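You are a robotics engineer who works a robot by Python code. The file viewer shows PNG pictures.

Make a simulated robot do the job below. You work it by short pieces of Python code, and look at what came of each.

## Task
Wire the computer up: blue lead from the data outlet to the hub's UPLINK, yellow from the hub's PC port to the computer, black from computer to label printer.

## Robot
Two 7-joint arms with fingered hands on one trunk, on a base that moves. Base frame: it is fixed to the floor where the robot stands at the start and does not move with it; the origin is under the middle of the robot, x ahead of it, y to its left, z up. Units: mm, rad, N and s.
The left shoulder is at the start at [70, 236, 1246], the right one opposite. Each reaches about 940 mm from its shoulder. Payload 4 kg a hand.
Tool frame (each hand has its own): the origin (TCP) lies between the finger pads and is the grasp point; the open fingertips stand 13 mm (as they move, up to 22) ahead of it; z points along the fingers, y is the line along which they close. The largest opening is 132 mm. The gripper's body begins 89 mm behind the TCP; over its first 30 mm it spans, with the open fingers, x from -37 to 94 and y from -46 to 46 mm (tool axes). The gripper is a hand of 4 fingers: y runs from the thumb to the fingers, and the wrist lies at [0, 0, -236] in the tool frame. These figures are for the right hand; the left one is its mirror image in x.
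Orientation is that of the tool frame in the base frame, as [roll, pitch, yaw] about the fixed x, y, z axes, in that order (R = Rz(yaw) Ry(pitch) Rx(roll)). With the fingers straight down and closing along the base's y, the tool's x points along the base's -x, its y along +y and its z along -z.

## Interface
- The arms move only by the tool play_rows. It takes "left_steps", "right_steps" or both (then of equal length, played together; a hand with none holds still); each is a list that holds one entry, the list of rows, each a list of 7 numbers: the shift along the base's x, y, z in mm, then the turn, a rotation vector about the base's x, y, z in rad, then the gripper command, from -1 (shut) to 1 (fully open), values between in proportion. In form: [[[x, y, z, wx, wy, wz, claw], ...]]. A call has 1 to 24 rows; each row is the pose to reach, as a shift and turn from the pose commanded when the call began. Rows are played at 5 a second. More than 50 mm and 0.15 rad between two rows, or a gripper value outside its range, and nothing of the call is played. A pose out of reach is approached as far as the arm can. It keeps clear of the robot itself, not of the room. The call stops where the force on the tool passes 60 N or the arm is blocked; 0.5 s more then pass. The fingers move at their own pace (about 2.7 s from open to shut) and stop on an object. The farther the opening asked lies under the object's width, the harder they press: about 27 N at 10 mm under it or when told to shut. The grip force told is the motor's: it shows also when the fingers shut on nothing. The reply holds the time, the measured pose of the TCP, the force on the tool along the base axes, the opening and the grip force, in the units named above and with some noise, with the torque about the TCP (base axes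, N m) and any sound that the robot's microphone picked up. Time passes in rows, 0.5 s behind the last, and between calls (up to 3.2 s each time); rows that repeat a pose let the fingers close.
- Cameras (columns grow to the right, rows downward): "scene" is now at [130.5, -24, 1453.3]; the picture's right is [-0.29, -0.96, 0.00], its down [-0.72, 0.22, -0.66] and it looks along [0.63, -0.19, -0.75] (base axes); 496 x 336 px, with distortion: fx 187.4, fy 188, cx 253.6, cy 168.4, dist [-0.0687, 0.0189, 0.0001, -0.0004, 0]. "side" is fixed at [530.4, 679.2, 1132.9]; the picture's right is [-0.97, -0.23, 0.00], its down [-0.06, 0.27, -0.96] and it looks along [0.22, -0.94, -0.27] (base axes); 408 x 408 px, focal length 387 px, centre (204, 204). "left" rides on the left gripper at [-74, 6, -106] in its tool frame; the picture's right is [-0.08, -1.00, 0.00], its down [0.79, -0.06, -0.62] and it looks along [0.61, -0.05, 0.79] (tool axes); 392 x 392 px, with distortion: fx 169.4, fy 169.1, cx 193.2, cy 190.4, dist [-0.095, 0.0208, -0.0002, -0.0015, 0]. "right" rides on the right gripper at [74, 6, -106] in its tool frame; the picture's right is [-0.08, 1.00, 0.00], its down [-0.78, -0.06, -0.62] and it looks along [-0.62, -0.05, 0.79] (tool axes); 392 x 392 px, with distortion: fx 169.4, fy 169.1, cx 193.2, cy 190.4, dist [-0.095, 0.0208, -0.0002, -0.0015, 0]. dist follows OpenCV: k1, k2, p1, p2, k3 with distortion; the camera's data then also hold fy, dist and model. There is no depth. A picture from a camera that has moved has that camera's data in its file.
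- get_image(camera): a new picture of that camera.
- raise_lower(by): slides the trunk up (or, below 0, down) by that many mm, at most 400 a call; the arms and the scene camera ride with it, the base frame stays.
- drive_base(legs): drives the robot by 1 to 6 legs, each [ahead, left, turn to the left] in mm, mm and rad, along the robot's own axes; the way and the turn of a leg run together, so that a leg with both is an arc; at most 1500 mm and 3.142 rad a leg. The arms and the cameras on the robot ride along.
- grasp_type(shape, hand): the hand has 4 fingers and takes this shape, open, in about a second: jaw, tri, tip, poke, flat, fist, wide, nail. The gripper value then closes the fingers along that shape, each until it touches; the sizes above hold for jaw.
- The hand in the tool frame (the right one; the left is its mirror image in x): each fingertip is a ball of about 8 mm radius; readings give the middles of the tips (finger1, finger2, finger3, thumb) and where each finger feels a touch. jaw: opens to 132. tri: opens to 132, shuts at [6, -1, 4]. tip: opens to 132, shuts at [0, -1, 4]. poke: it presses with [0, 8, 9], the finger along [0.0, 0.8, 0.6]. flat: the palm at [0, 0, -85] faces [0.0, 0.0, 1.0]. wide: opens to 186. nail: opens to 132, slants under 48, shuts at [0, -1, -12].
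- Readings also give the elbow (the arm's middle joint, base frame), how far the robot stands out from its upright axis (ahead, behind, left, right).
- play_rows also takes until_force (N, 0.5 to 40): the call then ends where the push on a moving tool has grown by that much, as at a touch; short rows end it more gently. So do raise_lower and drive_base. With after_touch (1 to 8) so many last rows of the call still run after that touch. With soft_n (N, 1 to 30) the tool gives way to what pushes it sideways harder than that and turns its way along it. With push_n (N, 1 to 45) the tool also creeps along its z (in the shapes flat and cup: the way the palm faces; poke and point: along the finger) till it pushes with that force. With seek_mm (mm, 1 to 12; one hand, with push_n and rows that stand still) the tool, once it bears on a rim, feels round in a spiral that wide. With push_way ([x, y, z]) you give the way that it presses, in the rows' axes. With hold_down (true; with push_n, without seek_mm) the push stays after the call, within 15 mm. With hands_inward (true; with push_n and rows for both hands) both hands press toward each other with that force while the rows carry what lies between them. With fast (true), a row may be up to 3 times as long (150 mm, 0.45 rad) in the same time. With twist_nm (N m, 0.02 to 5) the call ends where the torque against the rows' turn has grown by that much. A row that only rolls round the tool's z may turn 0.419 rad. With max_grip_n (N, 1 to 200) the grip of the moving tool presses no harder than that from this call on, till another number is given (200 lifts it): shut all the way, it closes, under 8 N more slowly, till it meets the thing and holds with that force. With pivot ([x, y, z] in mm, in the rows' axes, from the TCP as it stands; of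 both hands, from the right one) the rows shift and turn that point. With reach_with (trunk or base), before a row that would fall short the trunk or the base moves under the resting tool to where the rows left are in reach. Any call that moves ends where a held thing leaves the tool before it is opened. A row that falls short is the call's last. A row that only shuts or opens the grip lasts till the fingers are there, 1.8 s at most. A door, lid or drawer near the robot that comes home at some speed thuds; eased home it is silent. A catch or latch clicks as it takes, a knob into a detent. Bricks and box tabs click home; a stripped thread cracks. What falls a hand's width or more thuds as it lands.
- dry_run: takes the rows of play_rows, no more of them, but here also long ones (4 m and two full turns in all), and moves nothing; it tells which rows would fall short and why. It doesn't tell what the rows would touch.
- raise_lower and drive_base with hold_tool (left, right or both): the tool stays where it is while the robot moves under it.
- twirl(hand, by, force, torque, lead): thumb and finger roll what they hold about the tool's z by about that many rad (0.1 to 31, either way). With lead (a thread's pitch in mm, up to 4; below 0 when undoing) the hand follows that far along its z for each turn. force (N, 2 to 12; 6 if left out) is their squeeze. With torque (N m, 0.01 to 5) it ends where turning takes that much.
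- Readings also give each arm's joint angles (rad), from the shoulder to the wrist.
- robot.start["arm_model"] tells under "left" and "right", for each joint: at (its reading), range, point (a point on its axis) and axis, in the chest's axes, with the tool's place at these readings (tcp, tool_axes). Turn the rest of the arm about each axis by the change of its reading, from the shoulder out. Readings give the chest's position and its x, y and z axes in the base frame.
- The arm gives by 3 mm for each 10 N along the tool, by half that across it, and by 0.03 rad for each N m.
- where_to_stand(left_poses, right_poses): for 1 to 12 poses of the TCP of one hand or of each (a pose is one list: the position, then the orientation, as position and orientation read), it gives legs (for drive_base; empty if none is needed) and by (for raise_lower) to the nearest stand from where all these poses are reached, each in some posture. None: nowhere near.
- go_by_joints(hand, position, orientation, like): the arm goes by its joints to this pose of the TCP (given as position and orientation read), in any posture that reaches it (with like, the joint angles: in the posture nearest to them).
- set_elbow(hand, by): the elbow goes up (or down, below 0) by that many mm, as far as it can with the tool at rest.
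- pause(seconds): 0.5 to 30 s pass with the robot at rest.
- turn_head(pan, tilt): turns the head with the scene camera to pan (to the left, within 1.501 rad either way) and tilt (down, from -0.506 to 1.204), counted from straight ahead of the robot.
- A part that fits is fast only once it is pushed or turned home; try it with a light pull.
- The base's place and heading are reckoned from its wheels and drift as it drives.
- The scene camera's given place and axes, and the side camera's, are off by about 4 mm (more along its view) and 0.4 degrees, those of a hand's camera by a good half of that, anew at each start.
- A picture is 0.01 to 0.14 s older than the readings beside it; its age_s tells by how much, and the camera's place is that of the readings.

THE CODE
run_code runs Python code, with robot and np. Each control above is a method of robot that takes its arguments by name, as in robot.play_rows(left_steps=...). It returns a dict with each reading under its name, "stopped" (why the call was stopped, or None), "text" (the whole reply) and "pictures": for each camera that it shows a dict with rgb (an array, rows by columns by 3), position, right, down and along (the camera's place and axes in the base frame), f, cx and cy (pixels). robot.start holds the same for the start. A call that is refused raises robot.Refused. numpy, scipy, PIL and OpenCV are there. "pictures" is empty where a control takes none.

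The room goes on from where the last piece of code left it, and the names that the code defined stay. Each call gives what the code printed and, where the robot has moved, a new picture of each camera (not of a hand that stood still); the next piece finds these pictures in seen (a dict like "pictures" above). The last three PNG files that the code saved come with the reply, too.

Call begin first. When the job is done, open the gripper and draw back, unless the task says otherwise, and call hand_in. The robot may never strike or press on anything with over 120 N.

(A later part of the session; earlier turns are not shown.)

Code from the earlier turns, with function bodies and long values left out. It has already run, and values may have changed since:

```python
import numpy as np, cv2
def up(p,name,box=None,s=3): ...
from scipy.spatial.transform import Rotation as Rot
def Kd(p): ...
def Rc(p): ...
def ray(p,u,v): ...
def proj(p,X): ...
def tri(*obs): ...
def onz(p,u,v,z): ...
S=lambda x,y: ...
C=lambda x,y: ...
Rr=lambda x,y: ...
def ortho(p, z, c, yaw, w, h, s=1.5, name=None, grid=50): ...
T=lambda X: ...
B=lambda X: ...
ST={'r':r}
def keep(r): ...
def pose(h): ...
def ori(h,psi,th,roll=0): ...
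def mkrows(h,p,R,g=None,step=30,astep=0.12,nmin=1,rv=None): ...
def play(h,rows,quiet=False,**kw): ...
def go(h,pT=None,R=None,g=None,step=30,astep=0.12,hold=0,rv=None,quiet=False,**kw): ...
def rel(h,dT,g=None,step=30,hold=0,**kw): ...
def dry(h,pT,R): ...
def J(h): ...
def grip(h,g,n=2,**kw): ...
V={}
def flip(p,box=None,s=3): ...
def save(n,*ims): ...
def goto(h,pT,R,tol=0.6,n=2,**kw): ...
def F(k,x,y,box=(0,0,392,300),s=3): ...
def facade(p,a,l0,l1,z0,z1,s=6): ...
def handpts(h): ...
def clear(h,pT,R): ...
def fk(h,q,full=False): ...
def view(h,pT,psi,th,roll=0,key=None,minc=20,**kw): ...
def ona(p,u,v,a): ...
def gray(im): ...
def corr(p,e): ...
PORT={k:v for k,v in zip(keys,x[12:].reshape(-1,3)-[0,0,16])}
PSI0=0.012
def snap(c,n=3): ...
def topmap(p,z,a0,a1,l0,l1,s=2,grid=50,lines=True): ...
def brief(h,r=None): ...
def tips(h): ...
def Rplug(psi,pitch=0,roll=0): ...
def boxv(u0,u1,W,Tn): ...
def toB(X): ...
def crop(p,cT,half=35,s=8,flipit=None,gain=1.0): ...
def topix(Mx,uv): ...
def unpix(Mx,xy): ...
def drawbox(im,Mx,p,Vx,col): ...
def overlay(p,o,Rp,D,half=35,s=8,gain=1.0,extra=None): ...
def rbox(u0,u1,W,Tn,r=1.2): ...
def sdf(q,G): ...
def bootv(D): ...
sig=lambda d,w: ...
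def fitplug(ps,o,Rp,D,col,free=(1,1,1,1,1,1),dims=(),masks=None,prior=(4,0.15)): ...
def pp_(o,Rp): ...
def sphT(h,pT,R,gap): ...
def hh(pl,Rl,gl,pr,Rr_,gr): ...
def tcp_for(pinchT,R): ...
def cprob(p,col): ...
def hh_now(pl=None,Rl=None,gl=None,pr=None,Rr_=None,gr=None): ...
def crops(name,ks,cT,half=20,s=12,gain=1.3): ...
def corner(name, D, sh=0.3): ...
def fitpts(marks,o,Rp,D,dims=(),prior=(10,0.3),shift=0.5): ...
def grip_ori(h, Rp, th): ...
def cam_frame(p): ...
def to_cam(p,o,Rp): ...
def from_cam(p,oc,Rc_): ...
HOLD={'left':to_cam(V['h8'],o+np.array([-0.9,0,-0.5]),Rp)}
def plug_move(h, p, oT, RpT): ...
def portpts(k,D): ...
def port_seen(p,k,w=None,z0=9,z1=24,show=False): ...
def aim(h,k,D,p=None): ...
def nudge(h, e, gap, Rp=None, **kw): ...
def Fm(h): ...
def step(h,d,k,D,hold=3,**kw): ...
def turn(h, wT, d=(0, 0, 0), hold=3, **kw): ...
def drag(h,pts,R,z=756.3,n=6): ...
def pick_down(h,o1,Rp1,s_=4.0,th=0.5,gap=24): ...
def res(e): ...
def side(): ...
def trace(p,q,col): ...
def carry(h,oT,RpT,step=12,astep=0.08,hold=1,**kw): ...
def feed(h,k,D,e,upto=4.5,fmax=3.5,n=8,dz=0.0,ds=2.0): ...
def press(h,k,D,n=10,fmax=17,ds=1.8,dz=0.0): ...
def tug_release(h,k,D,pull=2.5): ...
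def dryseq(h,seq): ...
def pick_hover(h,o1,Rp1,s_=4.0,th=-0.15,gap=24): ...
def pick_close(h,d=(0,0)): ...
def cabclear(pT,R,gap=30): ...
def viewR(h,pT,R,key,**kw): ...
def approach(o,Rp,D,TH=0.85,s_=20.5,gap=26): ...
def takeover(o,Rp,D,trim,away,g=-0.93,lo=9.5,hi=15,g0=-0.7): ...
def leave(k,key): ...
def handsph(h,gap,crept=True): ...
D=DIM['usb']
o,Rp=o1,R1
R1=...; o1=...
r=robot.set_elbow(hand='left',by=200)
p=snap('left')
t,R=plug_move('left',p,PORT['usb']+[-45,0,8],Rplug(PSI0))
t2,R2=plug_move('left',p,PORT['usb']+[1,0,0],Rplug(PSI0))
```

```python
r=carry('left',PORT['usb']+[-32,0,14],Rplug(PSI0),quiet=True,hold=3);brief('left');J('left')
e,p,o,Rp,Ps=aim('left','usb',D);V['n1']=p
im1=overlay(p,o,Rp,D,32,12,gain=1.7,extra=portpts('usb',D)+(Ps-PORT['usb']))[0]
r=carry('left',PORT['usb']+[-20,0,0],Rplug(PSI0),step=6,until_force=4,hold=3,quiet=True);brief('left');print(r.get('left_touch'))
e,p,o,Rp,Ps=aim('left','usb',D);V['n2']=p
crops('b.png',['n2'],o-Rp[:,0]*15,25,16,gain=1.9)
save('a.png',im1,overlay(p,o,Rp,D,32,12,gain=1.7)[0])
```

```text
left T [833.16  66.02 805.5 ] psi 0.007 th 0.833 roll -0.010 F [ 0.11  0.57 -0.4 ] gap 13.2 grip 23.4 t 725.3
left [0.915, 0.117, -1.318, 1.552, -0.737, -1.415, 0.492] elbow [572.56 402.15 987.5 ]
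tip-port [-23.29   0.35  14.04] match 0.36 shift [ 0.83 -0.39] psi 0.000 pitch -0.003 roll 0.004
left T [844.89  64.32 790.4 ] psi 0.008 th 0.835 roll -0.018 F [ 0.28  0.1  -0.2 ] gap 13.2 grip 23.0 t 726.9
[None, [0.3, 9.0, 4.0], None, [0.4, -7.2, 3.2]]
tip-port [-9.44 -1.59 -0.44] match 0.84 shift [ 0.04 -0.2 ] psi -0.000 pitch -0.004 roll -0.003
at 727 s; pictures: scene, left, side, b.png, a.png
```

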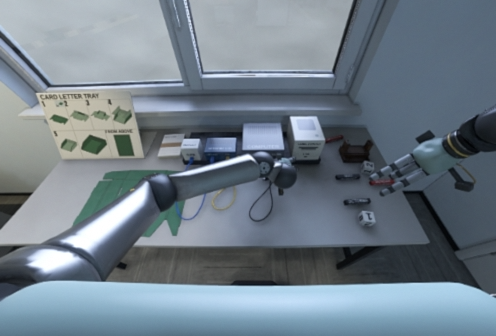

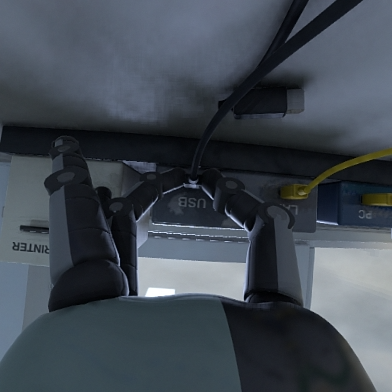

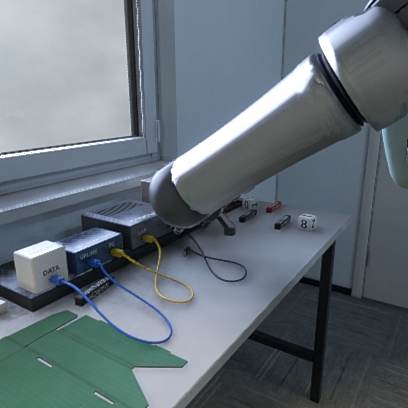

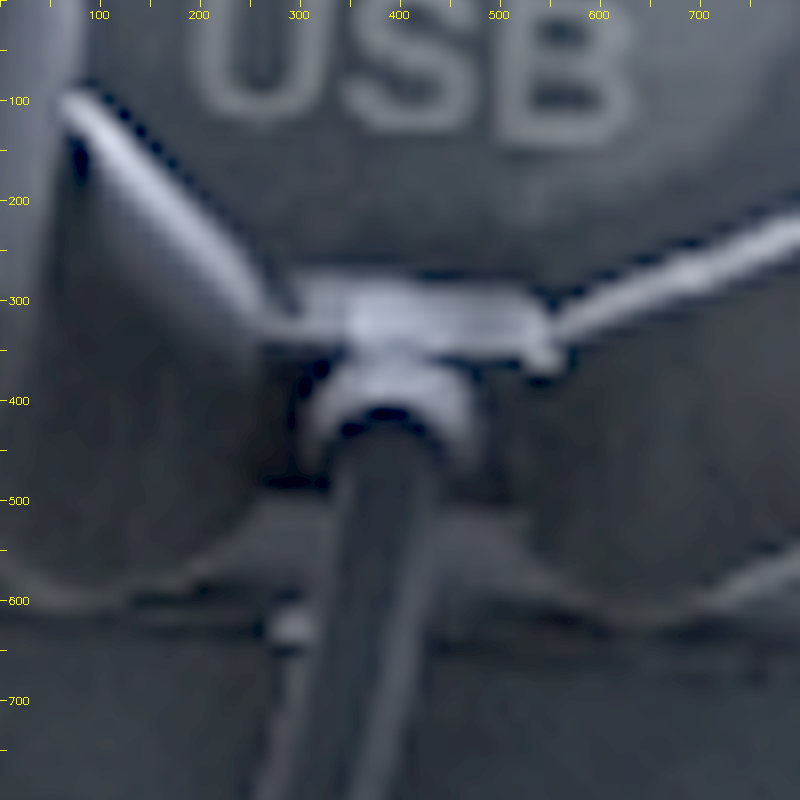

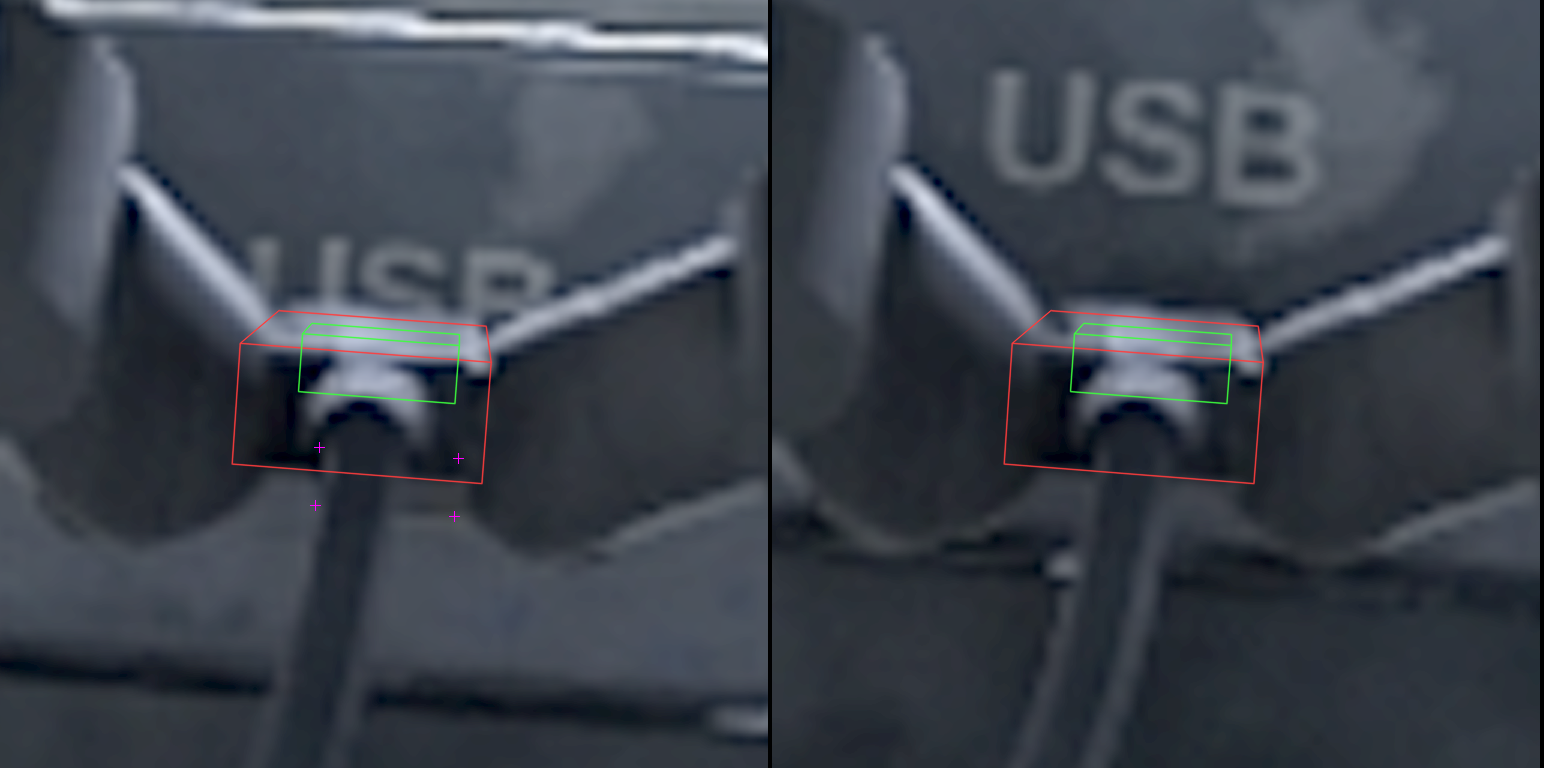

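```python
o1,R1,D1=fitpts({'n2':dict(rtl=(228,335),rtr=(558,360),rbl=(218,491),rbr=(548,515),ftl=(288,272),ftr=(538,290))},o,Rp,D,prior=([0.7,3,3],0.08),shift=0.01)
print((o1-o)@Rp,Rot.from_matrix(R1).as_euler('ZYX'))
HOLD['left']=to_cam(V['n2'],o1,R1)
e,p,o,Rp,Ps=aim('left','usb',D)
r=nudge('left',e,5,Rp,until_force=4);e,p,o,Rp,Ps=aim('left','usb',D)
e,p,o,Rp,Ps=feed('left','usb',D,e,upto=5,fmax=3.5,dz=0.0,ds=1.6)
save('a.png',overlay(p,o,Rp,D,30,14,gain=1.7,extra=portpts('usb',D)+(Ps-PORT['usb']))[0])
```

```text
rms px 0.31 shifts [0. 0.] sd [0.73 0.54 0.27] [1.11 0.73 1.26]
[-0.23  0.07  1.18] [ 0.02 -0.05 -0.01]
tip-port [-9.68 -1.45  1.2 ] match 0.84 shift [ 0.04 -0.2 ] psi 0.007 pitch 0.045 roll -0.007
left T [849.24  65.83 790.  ] psi 0.002 th 0.793 roll -0.007 F [ 0.75  0.28 -0.3 ] gap 13.2 grip 23.4 t 728.1
tip-port [-8.91  0.44 -0.9 ] match 0.79 shift [-1.2  -0.44] psi -0.000 pitch 0.004 roll 0.004
TCP [851.63  67.15 790.3 ] F [ 0.13 -0.32  0.25] tq [-0.03  0.01 -0.04] touch [None, [0.5, 8.8, 4.1], None, [0.3, -7.2, 2.4]] grip 23.2 
tip-port [-4.46  0.59 -0.05] match 0.81 shift [0.39 0.78] psi 0.000 pitch 0.008 roll 0.004
TCP [853.01  64.89 791.7 ] F [-0.15  0.25 -0.22] tq [ 0.   -0.04  0.03] touch [None, [0.0, 8.3, 3.9], None, [-0.2, -6.7, 3.5]] grip 23.4 
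tip-port [-3.35 -0.4   1.  ] match 0.83 shift [ 0.11 -0.19] psi 0.000 pitch 0.008 roll 0.004
TCP [854.21  63.95 791.7 ] F [-1.4   0.12 -0.13] tq [-0.03 -0.01  0.02] touch [None, [0.1, 8.6, 4.4], None, [0.9, -7.0, 2.2]] grip 23.1 
tip-port [-2.42 -0.31  0.18] match 0.83 shift [-0.19  0.04] psi 0.001 pitch 0.006 roll 0.005
TCP [854.45  65.32 792.4 ] F [-2.68  0.13  0.08] tq [-0.02 -0.01 -0.01] touch [None, [0.3, 9.1, 4.2], None, [-0.2, -7.0, 3.5]] grip 23.2 
tip-port [-1.62 -0.31  0.34] match 0.84 shift [0.19 0.25] psi 0.000 pitch 0.008 roll 0.003
TCP [856.1   66.04 790.3 ] F [-4.27  0.23  0.28] tq [0.02 0.02 0.  ] touch [None, [-0.3, 9.5, 4.6], None, [-1.1, -7.1, 2.3]] grip 23.0 
tip-port [-0.64 -0.38  0.07] match 0.82 shift [1.02 0.54] psi 0.000 pitch 0.006 roll 0.005
at 733 s; pictures: scene, left, side, a.png
```

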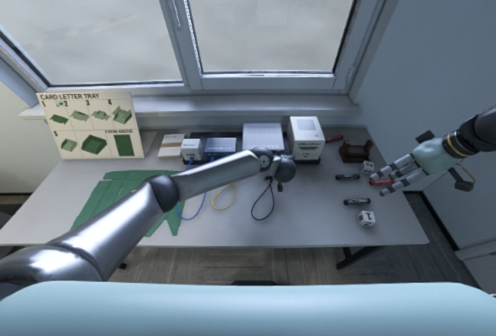

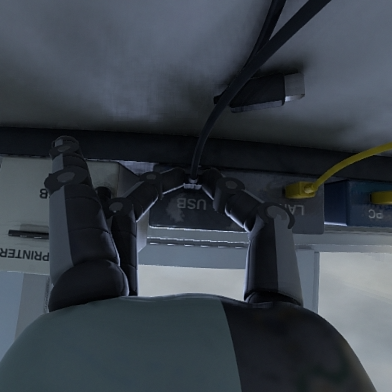

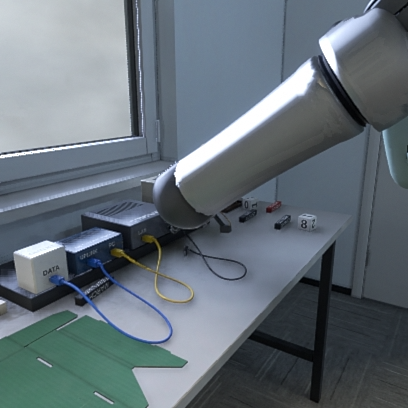

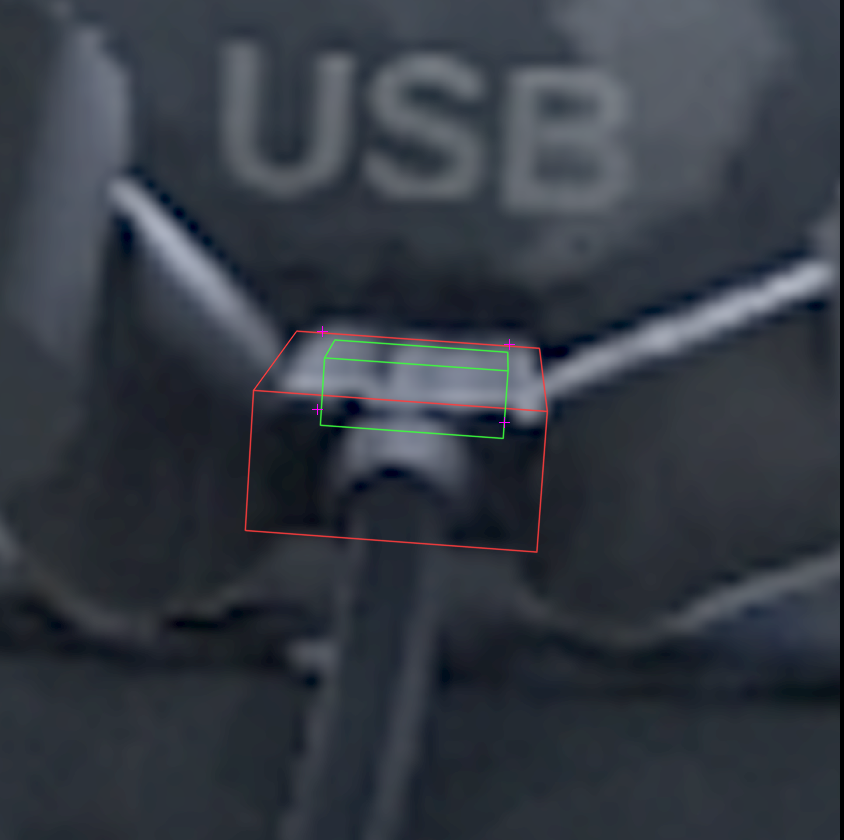

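```python
e,p,o,Rp,Ps=press('left','usb',D,n=4,fmax=8.5,ds=1.6)
save('a.png',overlay(p,o,Rp,D,30,14,gain=1.7,extra=portpts('usb',D)+(Ps-PORT['usb']))[0])
```

```text
TCP [857.46  65.27 790.8 ] F [-6.41  0.12  0.32] tq [ 0.03 -0.01  0.01] touch [None, [0.4, 9.3, 3.8], None, [-0.2, -7.1, 2.7]] grip 23.1 
tip-port [ 0.61 -0.19  0.31] match 0.79 shift [-0.08  0.32] psi -0.004 pitch 0.005 roll 0.004
TCP [857.56  65.84 790.9 ] F [-8.74  0.   -0.22] tq [-0.01  0.02 -0.03] touch [None, [-0.1, 9.9, 3.3], None, [0.2, -7.1, 2.7]] grip 23.5 
tip-port [ 1.67 -0.14 -0.39] match 0.78 shift [ 0.99 -0.14] psi -0.004 pitch 0.005 roll 0.003
at 734 s; pictures: scene, side, a.png
```

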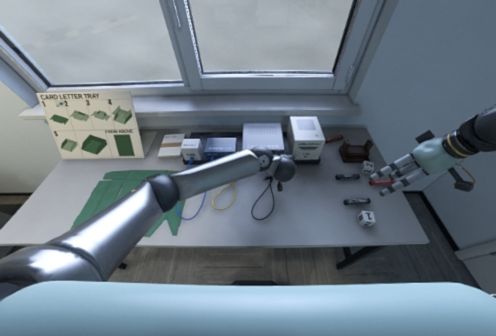

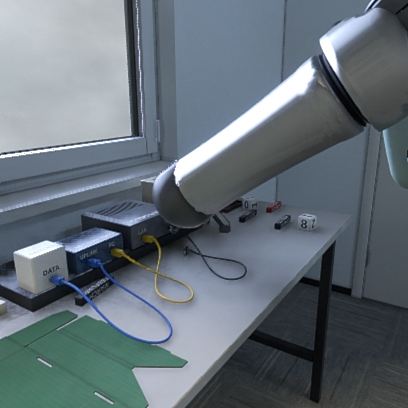

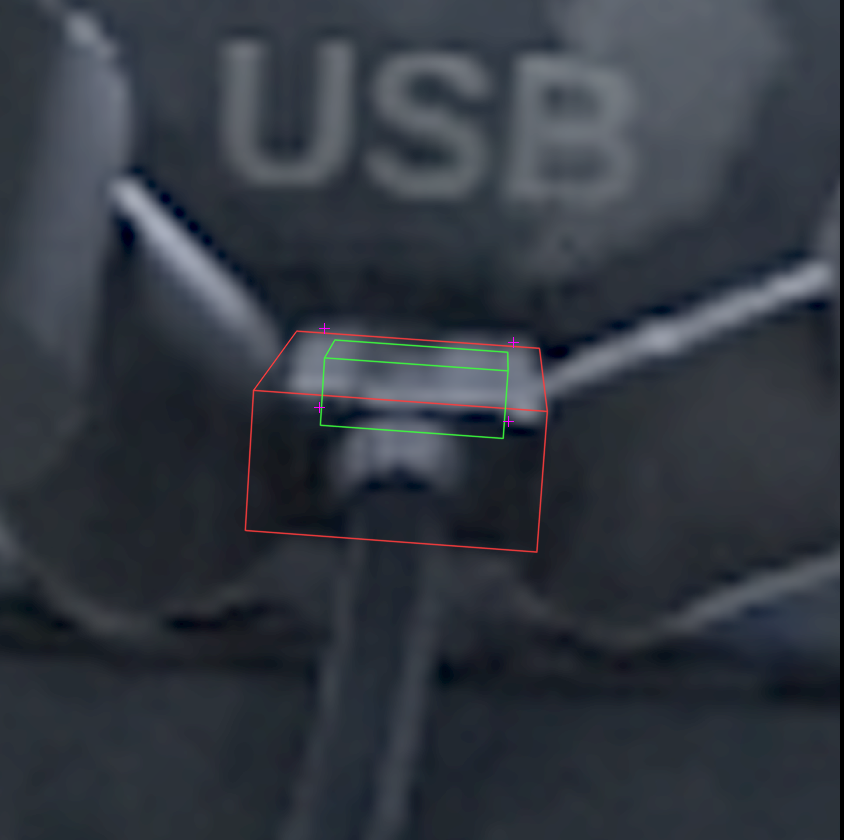

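```python
e,p,o,Rp,Ps=press('left','usb',D,n=7,fmax=16,ds=1.6)
save('a.png',overlay(p,o,Rp,D,30,14,gain=1.7,extra=portpts('usb',D)+(Ps-PORT['usb']))[0])
```

```text
TCP [858.75  65.22 791.4 ] F [-10.24   0.53  -0.22] tq [-0.01 -0.03 -0.02] touch [None, [-0.3, 9.0, 4.1], None, [-0.2, -7.2, 2.5]] grip 23.7 
tip-port [ 1.99 -0.24 -0.13] match 0.78 shift [0.17 0.2 ] psi -0.004 pitch 0.005 roll 0.003
TCP [858.39  64.76 790.4 ] F [-13.1    0.55  -0.21] tq [0.01 0.03 0.03] touch [None, [-0.3, 8.8, 4.1], None, [-0.1, -6.7, 3.7]] grip 24.0 
tip-port [ 2.33 -0.35 -0.04] match 0.77 shift [-0.09 -0.39] psi -0.003 pitch 0.003 roll 0.003
TCP [861.98  65.14 791.3 ] F [-9.68  0.36  0.51] tq [-0.02 -0.04 -0.01] touch [None, [-0.1, 8.9, 4.6], None, [-0.4, -7.3, 3.1]] grip 24.3 ['heard: snap']
tip-port [ 5.93 -0.14 -0.46] match 0.77 shift [-0.22  0.08] psi -0.003 pitch 0.006 roll 0.004
at 737 s; pictures: scene, left, side, a.png
```

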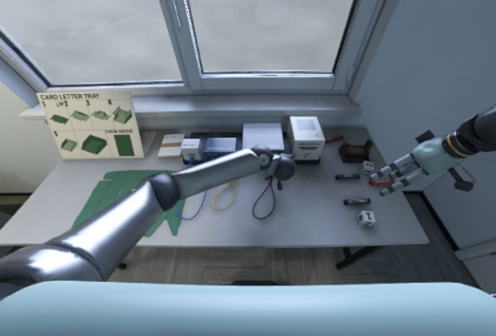

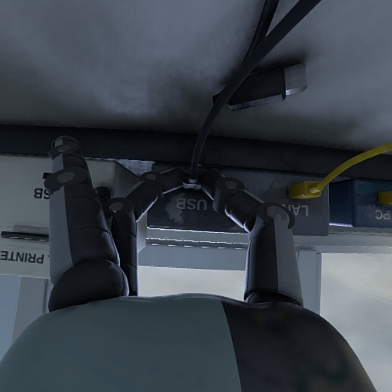

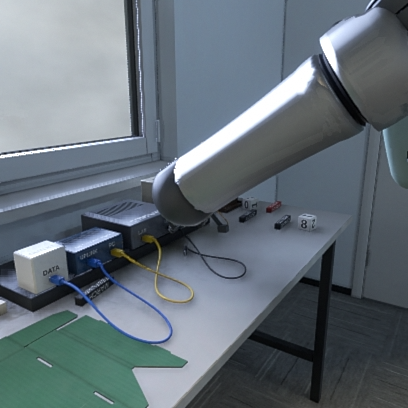

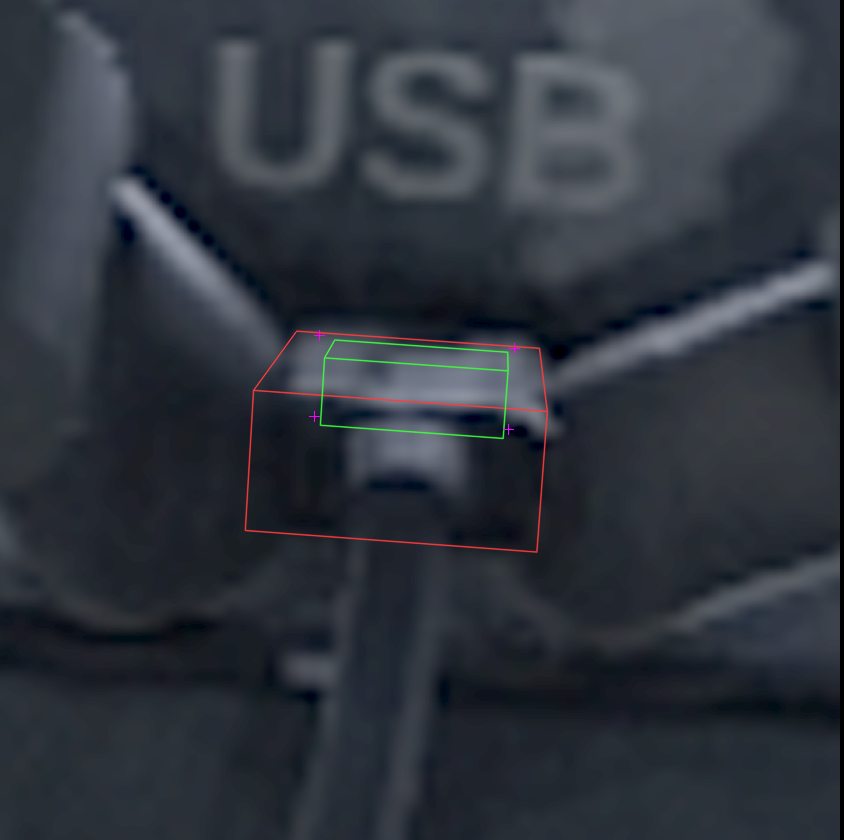

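```python
def tug2(h,k,D,pull=1.8):
    f=Fm(h)[0]
    step(h,[max(f*0.55,-7),0,0],k,D)
    for i in range(8):
        if Fm(h)[0]>pull: break
        e,*_=step(h,[-0.8,0,0],k,D)
    ok=Fm(h)[0]>pull
    rel(h,[Fm(h)[0]*0.6,0,0],hold=2)
    return ok
ok=tug2('left','usb',D);print(ok)
if ok:
    r=grip('left',-0.6,4)
    r=rel('left',[-14,0,16],step=5,until_force=6)
    r=rel('left',[-15,0,30],step=10,hold=1)
    view('left',[835,65,840],-0.2,0.3,key='usbok',minc=5,g=-0.2);J('left')
    save('a.png',overlay(V['usbok'],PORT['usb']+[-1.5,0,0],Rplug(PSI0),D,35,12,gain=1.7)[0],crop(side(),PORT['usb'],35,12,gain=1.3)[0])
```

```text
TCP [861.42  65.79 791.1 ] F [ 0.68 -1.39  1.5 ] tq [-0.04 -0.05 -0.07] touch [None, [-0.6, 8.4, 3.8], None, [-0.3, -7.0, 2.4]] grip 24.1 
tip-port [ 4.82  0.66 -0.31] match 0.77 shift [-0.71  1.23] psi -0.003 pitch 0.008 roll 0.004
TCP [861.07  65.87 791.3 ] F [ 4.51 -2.28  0.53] tq [ 0.03 -0.04 -0.07] touch [None, [0.1, 9.7, 4.7], None, [0.0, -6.8, 2.9]] grip 23.9 
tip-port [ 4.51  0.8  -0.07] match 0.78 shift [-0.74  1.18] psi -0.002 pitch 0.008 roll 0.004
left T [861.65  65.76 790.8 ] psi 0.000 th 0.792 roll -0.007 F [-1.69 -1.48  0.1 ] gap 13.3 grip 23.9 t 739.6
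True
left T [848.38  67.   806.6 ] psi 0.002 th 0.792 roll -0.007 F [-0.53  0.55  0.8 ] gap 25.2 grip 0.0 t 742.9
left T [832.97  65.95 838.  ] psi 0.002 th 0.792 roll -0.007 F [ 0.96 -0.28 -0.4 ] gap 25.2 grip 0.0 t 744.1
left [1.665, -0.063, -1.899, 1.251, -1.145, -0.084, 1.136] elbow [ 636.99  339.3  1217.4 ]
at 748 s; pictures: scene, left, side, a.png
```

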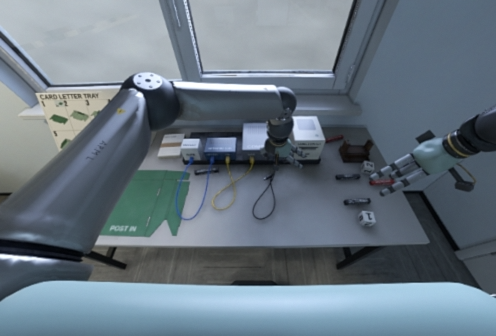

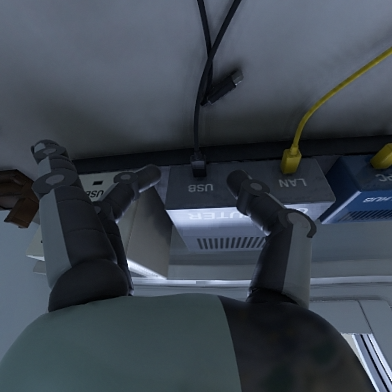

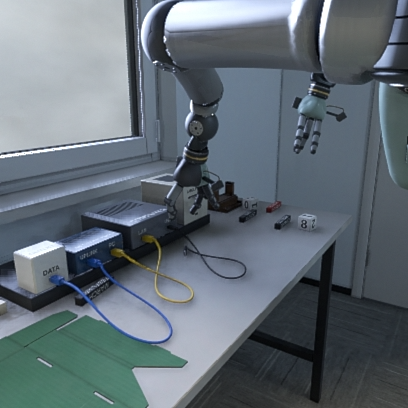

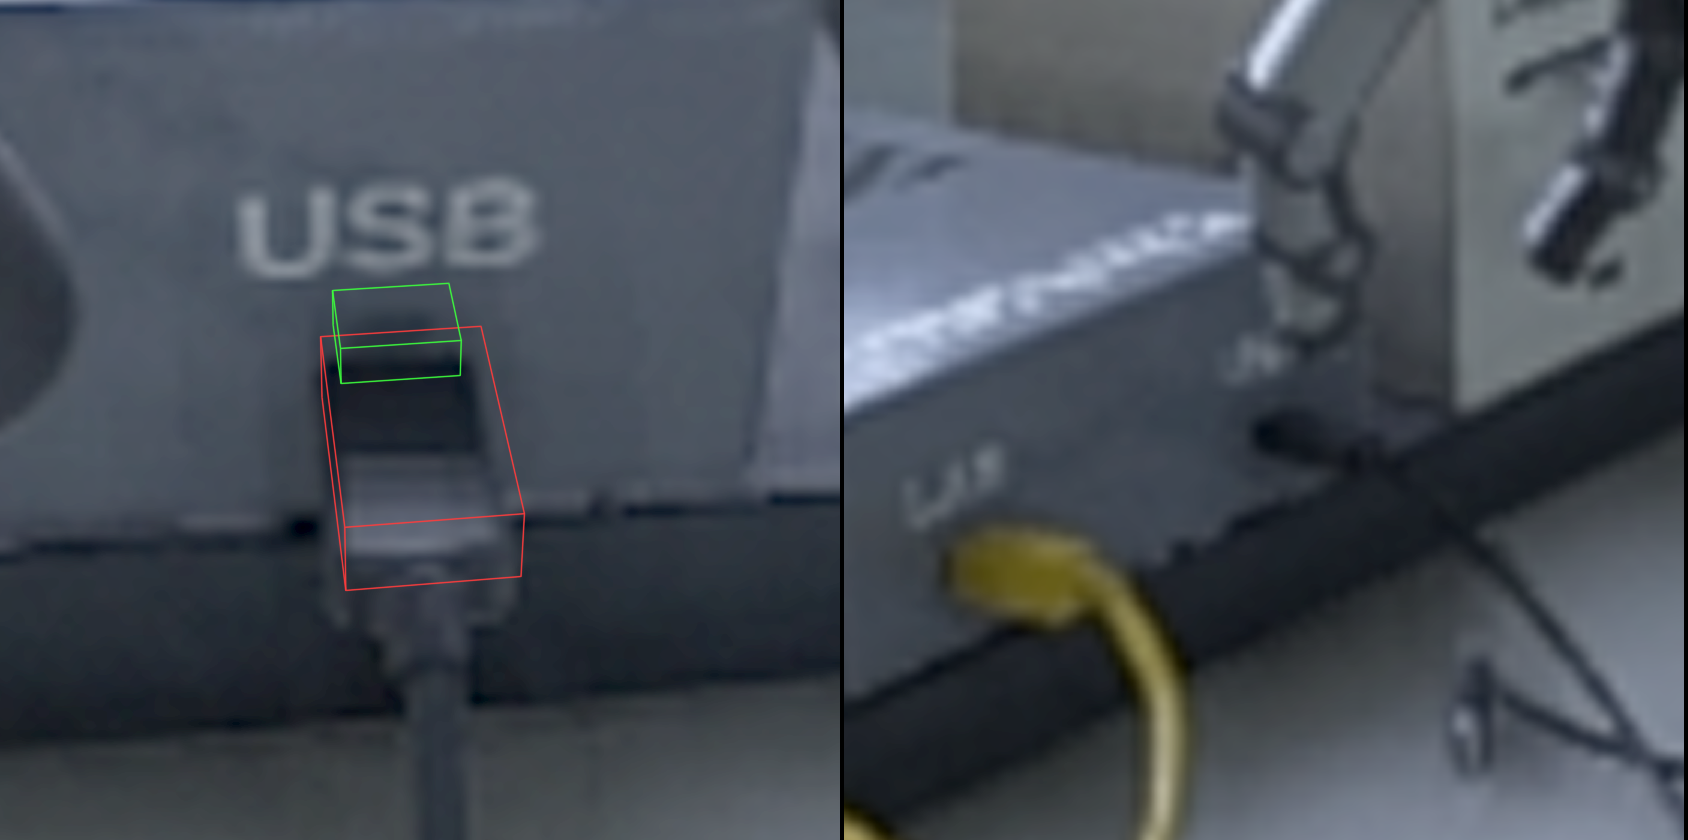

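```python
view('left',[830,100,815],0,0.25,key='u1',minc=8,g=0.2)
view('left',[835,60,815],-0.9,0.3,key='u2',minc=8,g=0.0)
view('left',[790,40,805],-1.3,0.4,key='u3',minc=8,g=0.2)
view('left',[740,60,860],-0.6,-0.1,key='u4',minc=8,g=0.2)
J('left')
crops('b.png',['u1','u2','u3'],[797,98,748],42,7,gain=1.7)
save('a.png',crop(V['u2'],PORT['usb']+[-10,0,0],30,10,gain=1.9)[0],crop(V['u3'],PORT['usb']+[-10,0,0],30,10,gain=1.9)[0],topmap(V['u4'],745,560,900,-100,250,2))
```

```text
skip [835, 60, 815] (np.float64(61.2), np.float64(-9.0))
left [1.78, -0.229, -2.004, 1.147, -1.286, 0.445, 0.77] elbow [ 620.68  284.01 1246.9 ]
at 755 s; pictures: scene, left, side, b.png, a.png
```

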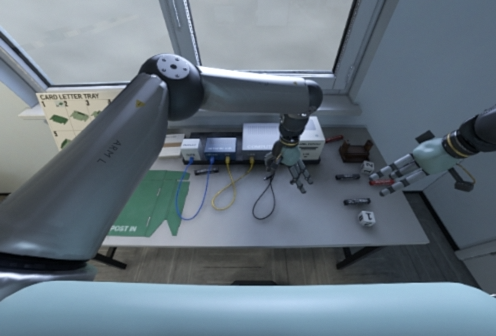

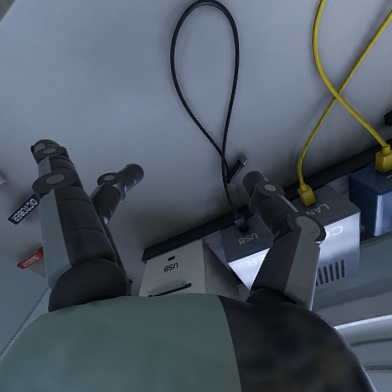

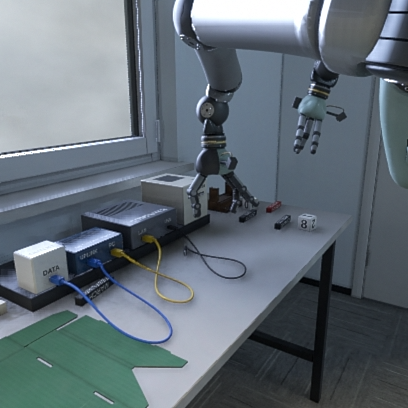

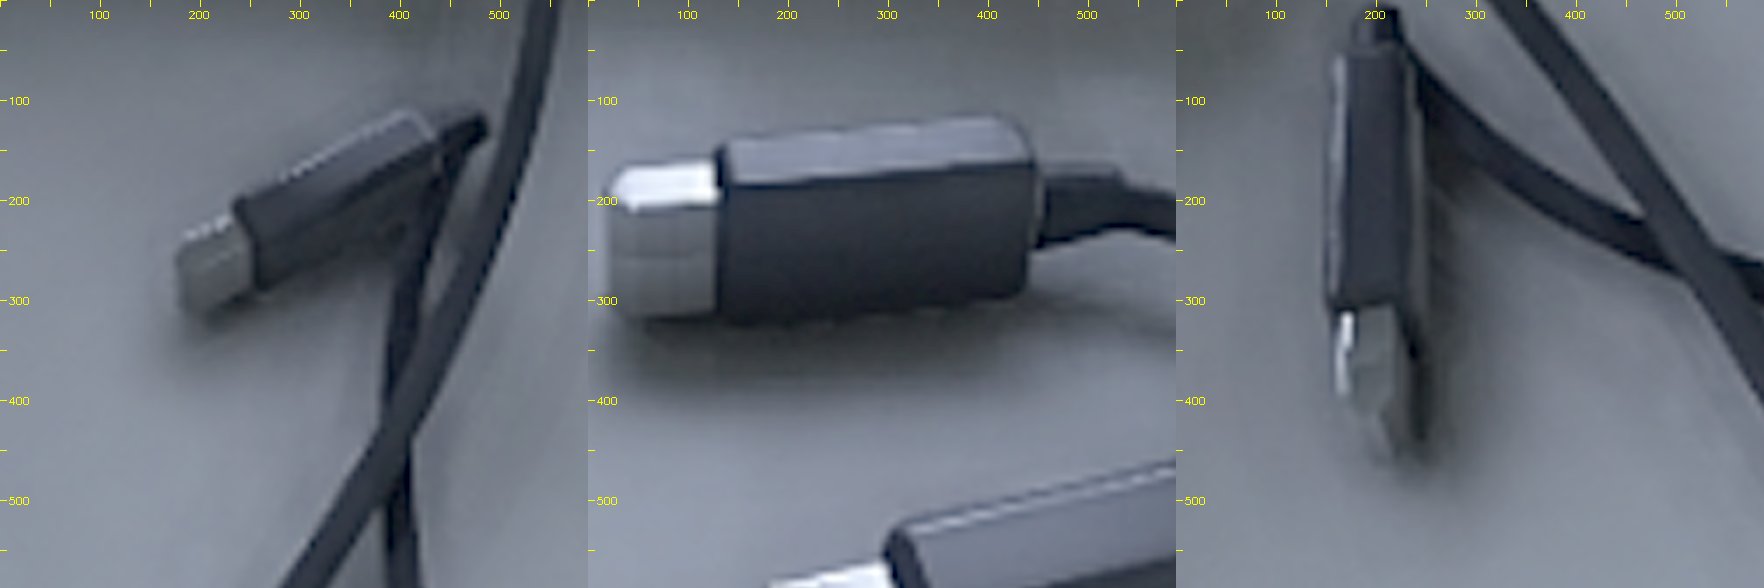

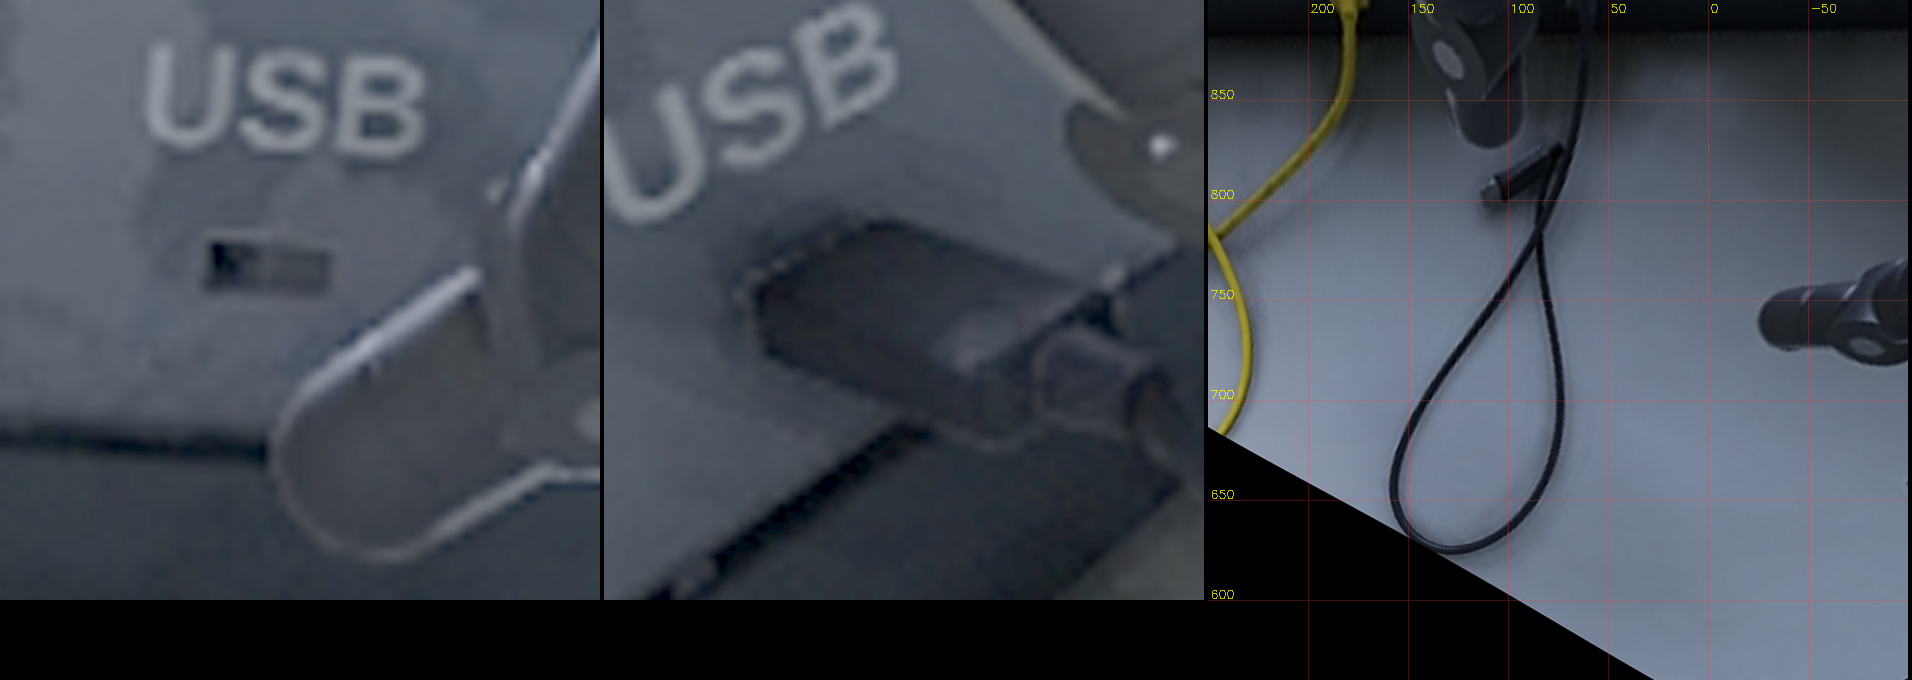

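```python
mk={'u1':dict(ftl=(237,205),rtl=(405,108),rbl=(437,145),fbl=(252,240),fbr=(258,290)),
'u3':dict(ftl=(152,305),fbl=(224,303),rtl=(159,55),rbl=(224,45),fbr=(246,365))}
o1,R1,_=fitpts(mk,[803,101,748],Rplug(2.1,0,np.pi/2),D,prior=([10,1,10],0.3),shift=1.0)
print(o1,Rot.from_matrix(R1).as_euler('ZYX'))
save('a.png',*[overlay(V[k],o1,R1,D,40,7,gain=1.7)[0] for k in('u1','u3')])
psi=np.arctan2(R1[1,0],R1[0,0])-np.pi
for th in (0.3,0.45):
  for ro in (0,0.08,-0.08):
    Rg=ori('left',psi,th,ro);t=tcp_for(o1-R1[:,0]*5,Rg);print(th,ro,t,clear('left',t,Rg))
Rg=ori('left',psi,0.4);dryseq('left',[(t+[0,0,60],Rg),(t,Rg),(np.array([800,10,755.]),ori('left',-1.45,0.4))])
print(ST['r']['left_fingertips'])
```

```text
rms px 0.59 shifts [-1.53  0.1   0.29  0.14] sd [0.83 1.   0.64] [1.63 0.8  1.55]
[802.15 105.42 748.46] [2.14 0.06 1.56]
0.3 0 [803.78 101.94 752.56] (np.float64(-1.2), np.float64(4.6))
0.3 0.08 [803.53 101.78 752.51] (np.float64(-7.2), np.float64(4.8))
0.3 -0.08 [804.04 102.11 752.59] (np.float64(-6.3), np.float64(4.8))
0.45 0 [803.48 102.41 752.34] (np.float64(-1.2), np.float64(4.6))
0.45 0.08 [803.24 102.26 752.29] (np.float64(-7.1), np.float64(4.8))
0.45 -0.08 [803.73 102.57 752.37] (np.float64(-6.3), np.float64(4.8))
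4 every row is in reach
[[-23.6, 97.8, -7.9], [-0.4, 48.5, 6.1], [23.2, 102.9, -12.5], [0.2, -48.5, 4.4]]
at 755 s; pictures: scene, side, a.png
```

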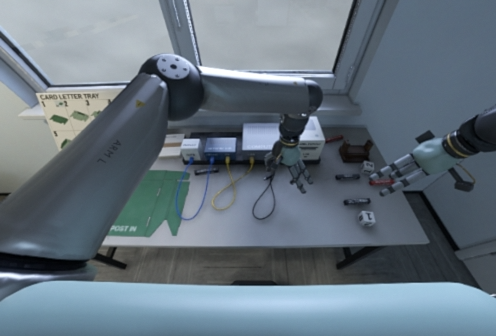

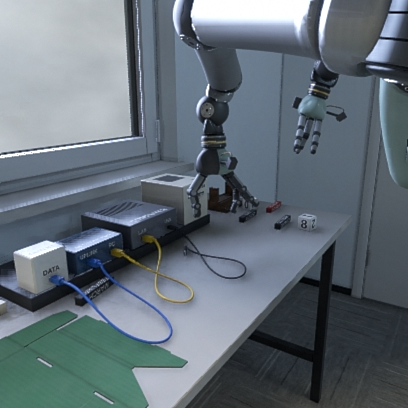

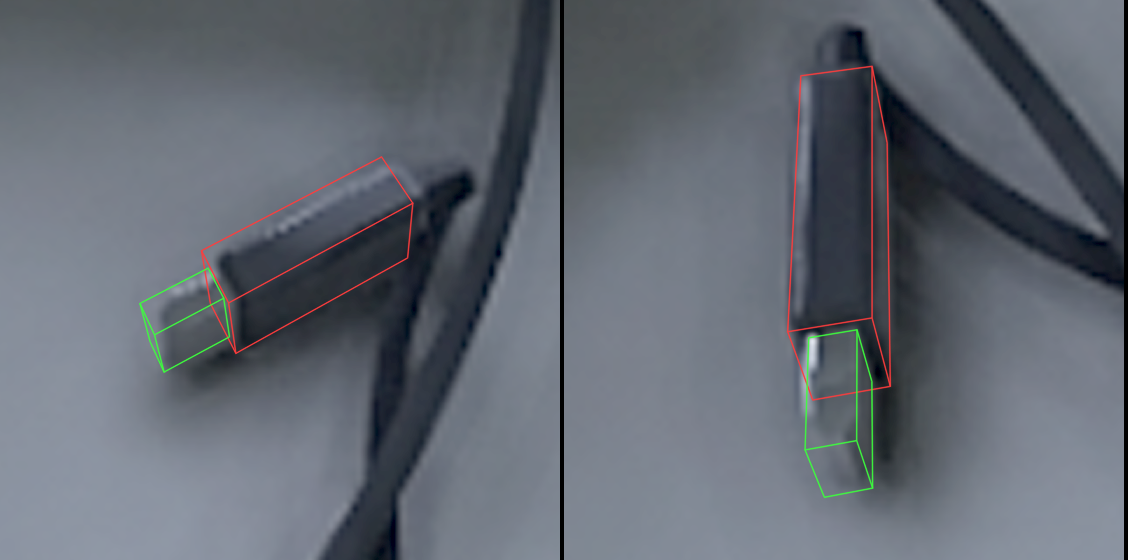

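```python
r=go('right',[640,-390,980],ori('right',0.5,0.3),quiet=True);brief('right');J('right')
Rd=ori('left',-1.3,0.3,-0.2)
r=go('left',[720,100,830],Rd,g=-0.1,hold=3,quiet=True);brief('left')
th_=np.array(r['left_fingertips'][3]);off=T(Rd@th_);print(th_,off,tips('left')-T(pose('left')[0]))
H0=np.array([728,99,765.])
dryseq('left',[(H0-off,Rd),(np.array([745,20,749])-off,Rd),(np.array([770,-110,749])-off,Rd)])
r=goto('left',H0-off,Rd,tol=1.0,step=15);print(tips('left'))
p=snap('left');tp=tips('left')[3].copy();tp[2]=742
im,Mx=crop(p,tp,70,6,gain=1.6)
for e_ in topix(Mx,proj(p,toB(np.array([tp,tips('left')[3]])))): cv2.drawMarker(im,tuple(e_.astype(int).tolist()),(255,0,255),0,14,1)
save('a.png',im,crop(side(),tp,60,7,gain=1.3)[0])
```

```text
right T [ 661.02 -260.52  978.  ] psi 0.500 th 0.296 roll 0.005 F [ 0.29 -0.21  0.1 ] gap 20.5 grip 0.0 t 755.5
    ['right hand out of reach, approached as far as the arm can: row 1 (row 1: joint 3, 5 at its end (1 is at the shoulder); short by 27.0 mm and 0.0 rad)']
right [2.817, 1.515, -2.545, 2.143, -1.47, 0.161, 0.133] elbow [ 327.31 -427.15 1220.5 ]
left T [720.1  101.87 830.7 ] psi -1.303 th 0.306 roll -0.200 F [-0.49 -0.4  -0.4 ] gap 59.5 grip 0.1 t 757.6
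[ -0.3 -40.2   4.1] [ 37.44   9.43 -11.91] [[-103.41   -1.23   26.39]
 [ -35.94  -11.78    2.89]
 [ -88.89  -43.92   39.31]
 [  37.48    9.31  -11.89]]
3 left hand would fall short: row 3 (row 3: joint 2 at its end (1 is at the shoulder); short by 17.0 mm and 0.0 rad; the last pose is in reach with the trunk moved by -100.0 mm; with reach_with the robot looks for a place from which the rows are in reach)
left T [690.21  89.87 776.5 ] psi -1.300 th 0.305 roll -0.201 F [ 0.19  0.92 -0.4 ] gap 59.6 grip 0.0 t 760.4
[[586.84  88.35 803.02]
 [654.31  77.99 779.42]
 [601.49  45.69 815.89]
 [727.65  99.29 764.57]]
at 760 s; pictures: scene, left, side, a.png
```

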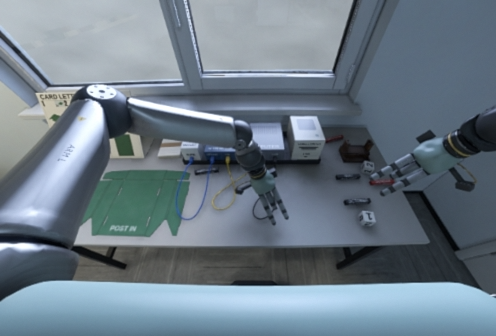

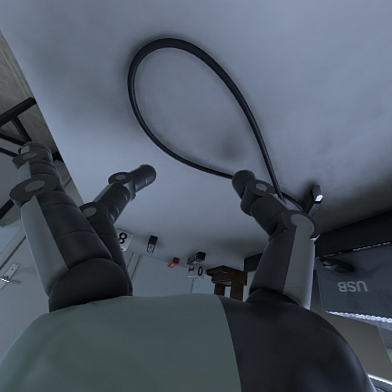

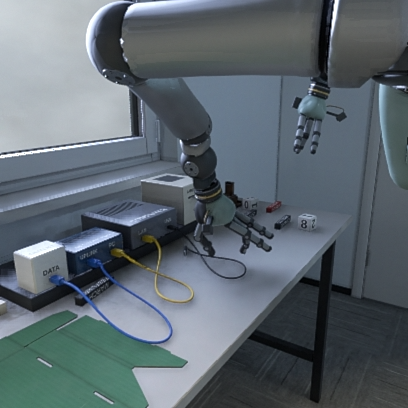

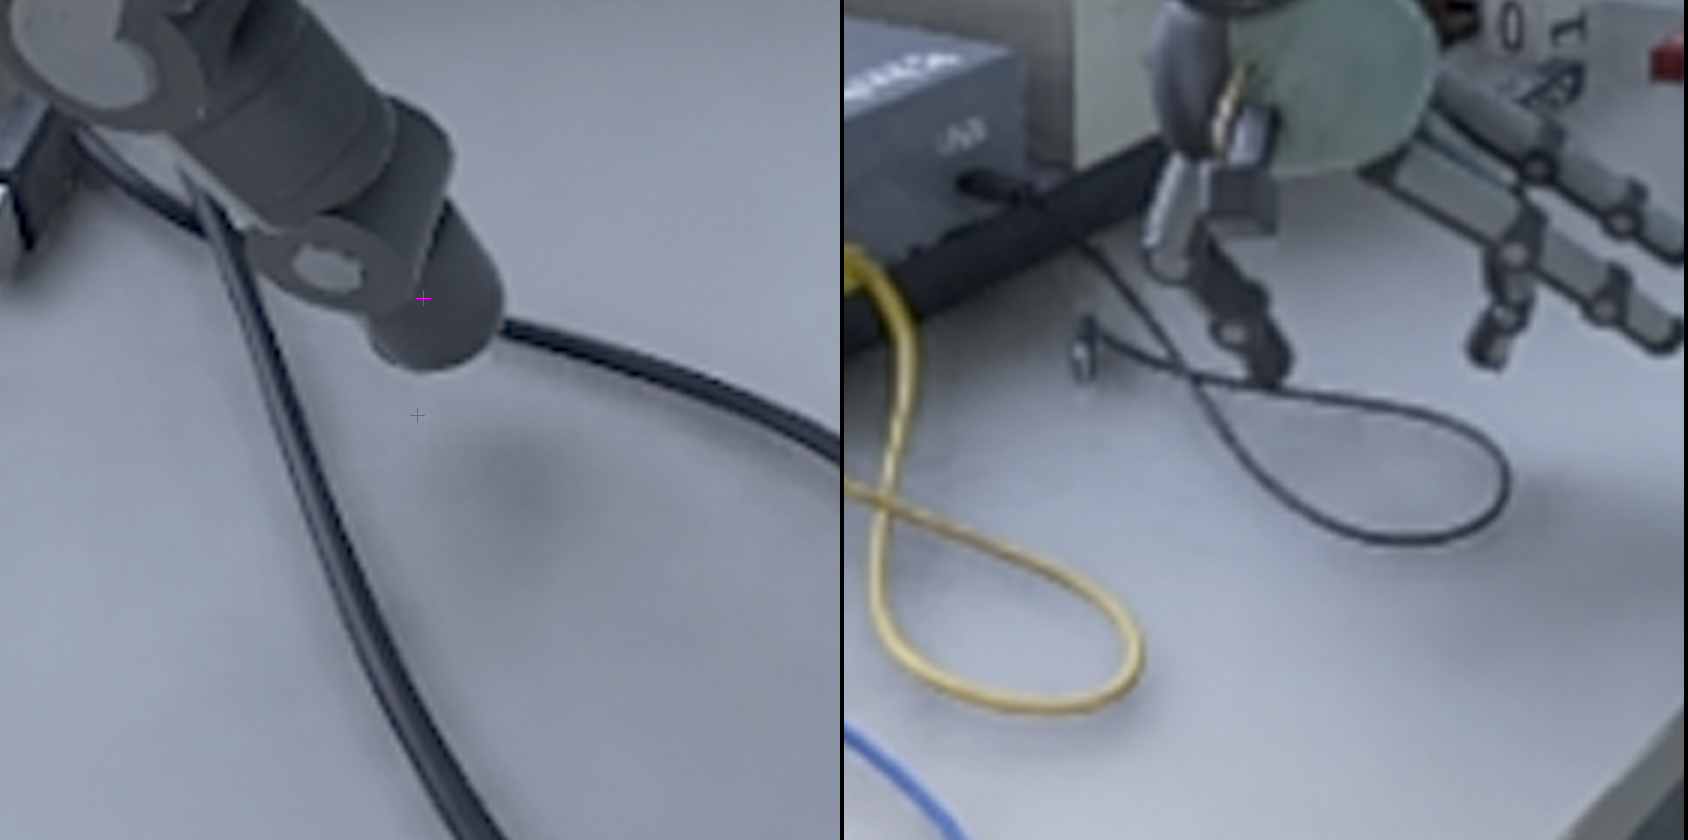

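```python
r=rel('left',[0,0,-20],step=2,until_force=2.5);zt=T(pose('left')[0])[2];print(tips('left')[3])
rel('left',[0,0,0.8],hold=1)
zz=T(pose('left')[0])[2]
drag('left',[(np.array([735,55,0])-off)[:2],(np.array([748,5,0])-off)[:2]],Rd,z=zt+0.8)
save('a.png',crop(side(),[760,50,745],70,7,gain=1.3)[0])
```

```text
left T [690.67  90.36 763.6 ] psi -1.302 th 0.304 roll -0.200 F [ 0.89 -0.95 -0.2 ] gap 59.5 grip 0.0 t 762.5
    ["stopped in row 8 (left hand): the force on the tool changed by as much as was asked; the commanded pose now lies on the row's line, as far along as the tool got"]
[728.13  99.74 751.7 ]
left T [690.59  90.87 764.6 ] psi -1.301 th 0.304 roll -0.202 F [ 0.24 -1.51  0.3 ] gap 59.5 grip 0.0 t 762.9
left T [699.17  44.97 765.6 ] psi -1.299 th 0.303 roll -0.200 F [0.46 0.49 0.9 ] gap 59.5 grip 0.0 t 765.1
left T [707.53  -4.64 764.7 ] psi -1.301 th 0.309 roll -0.200 F [-0.97  0.6   2.6 ] gap 58.7 grip 0.0 t 767.7
at 768 s; pictures: scene, left, side, a.png
```

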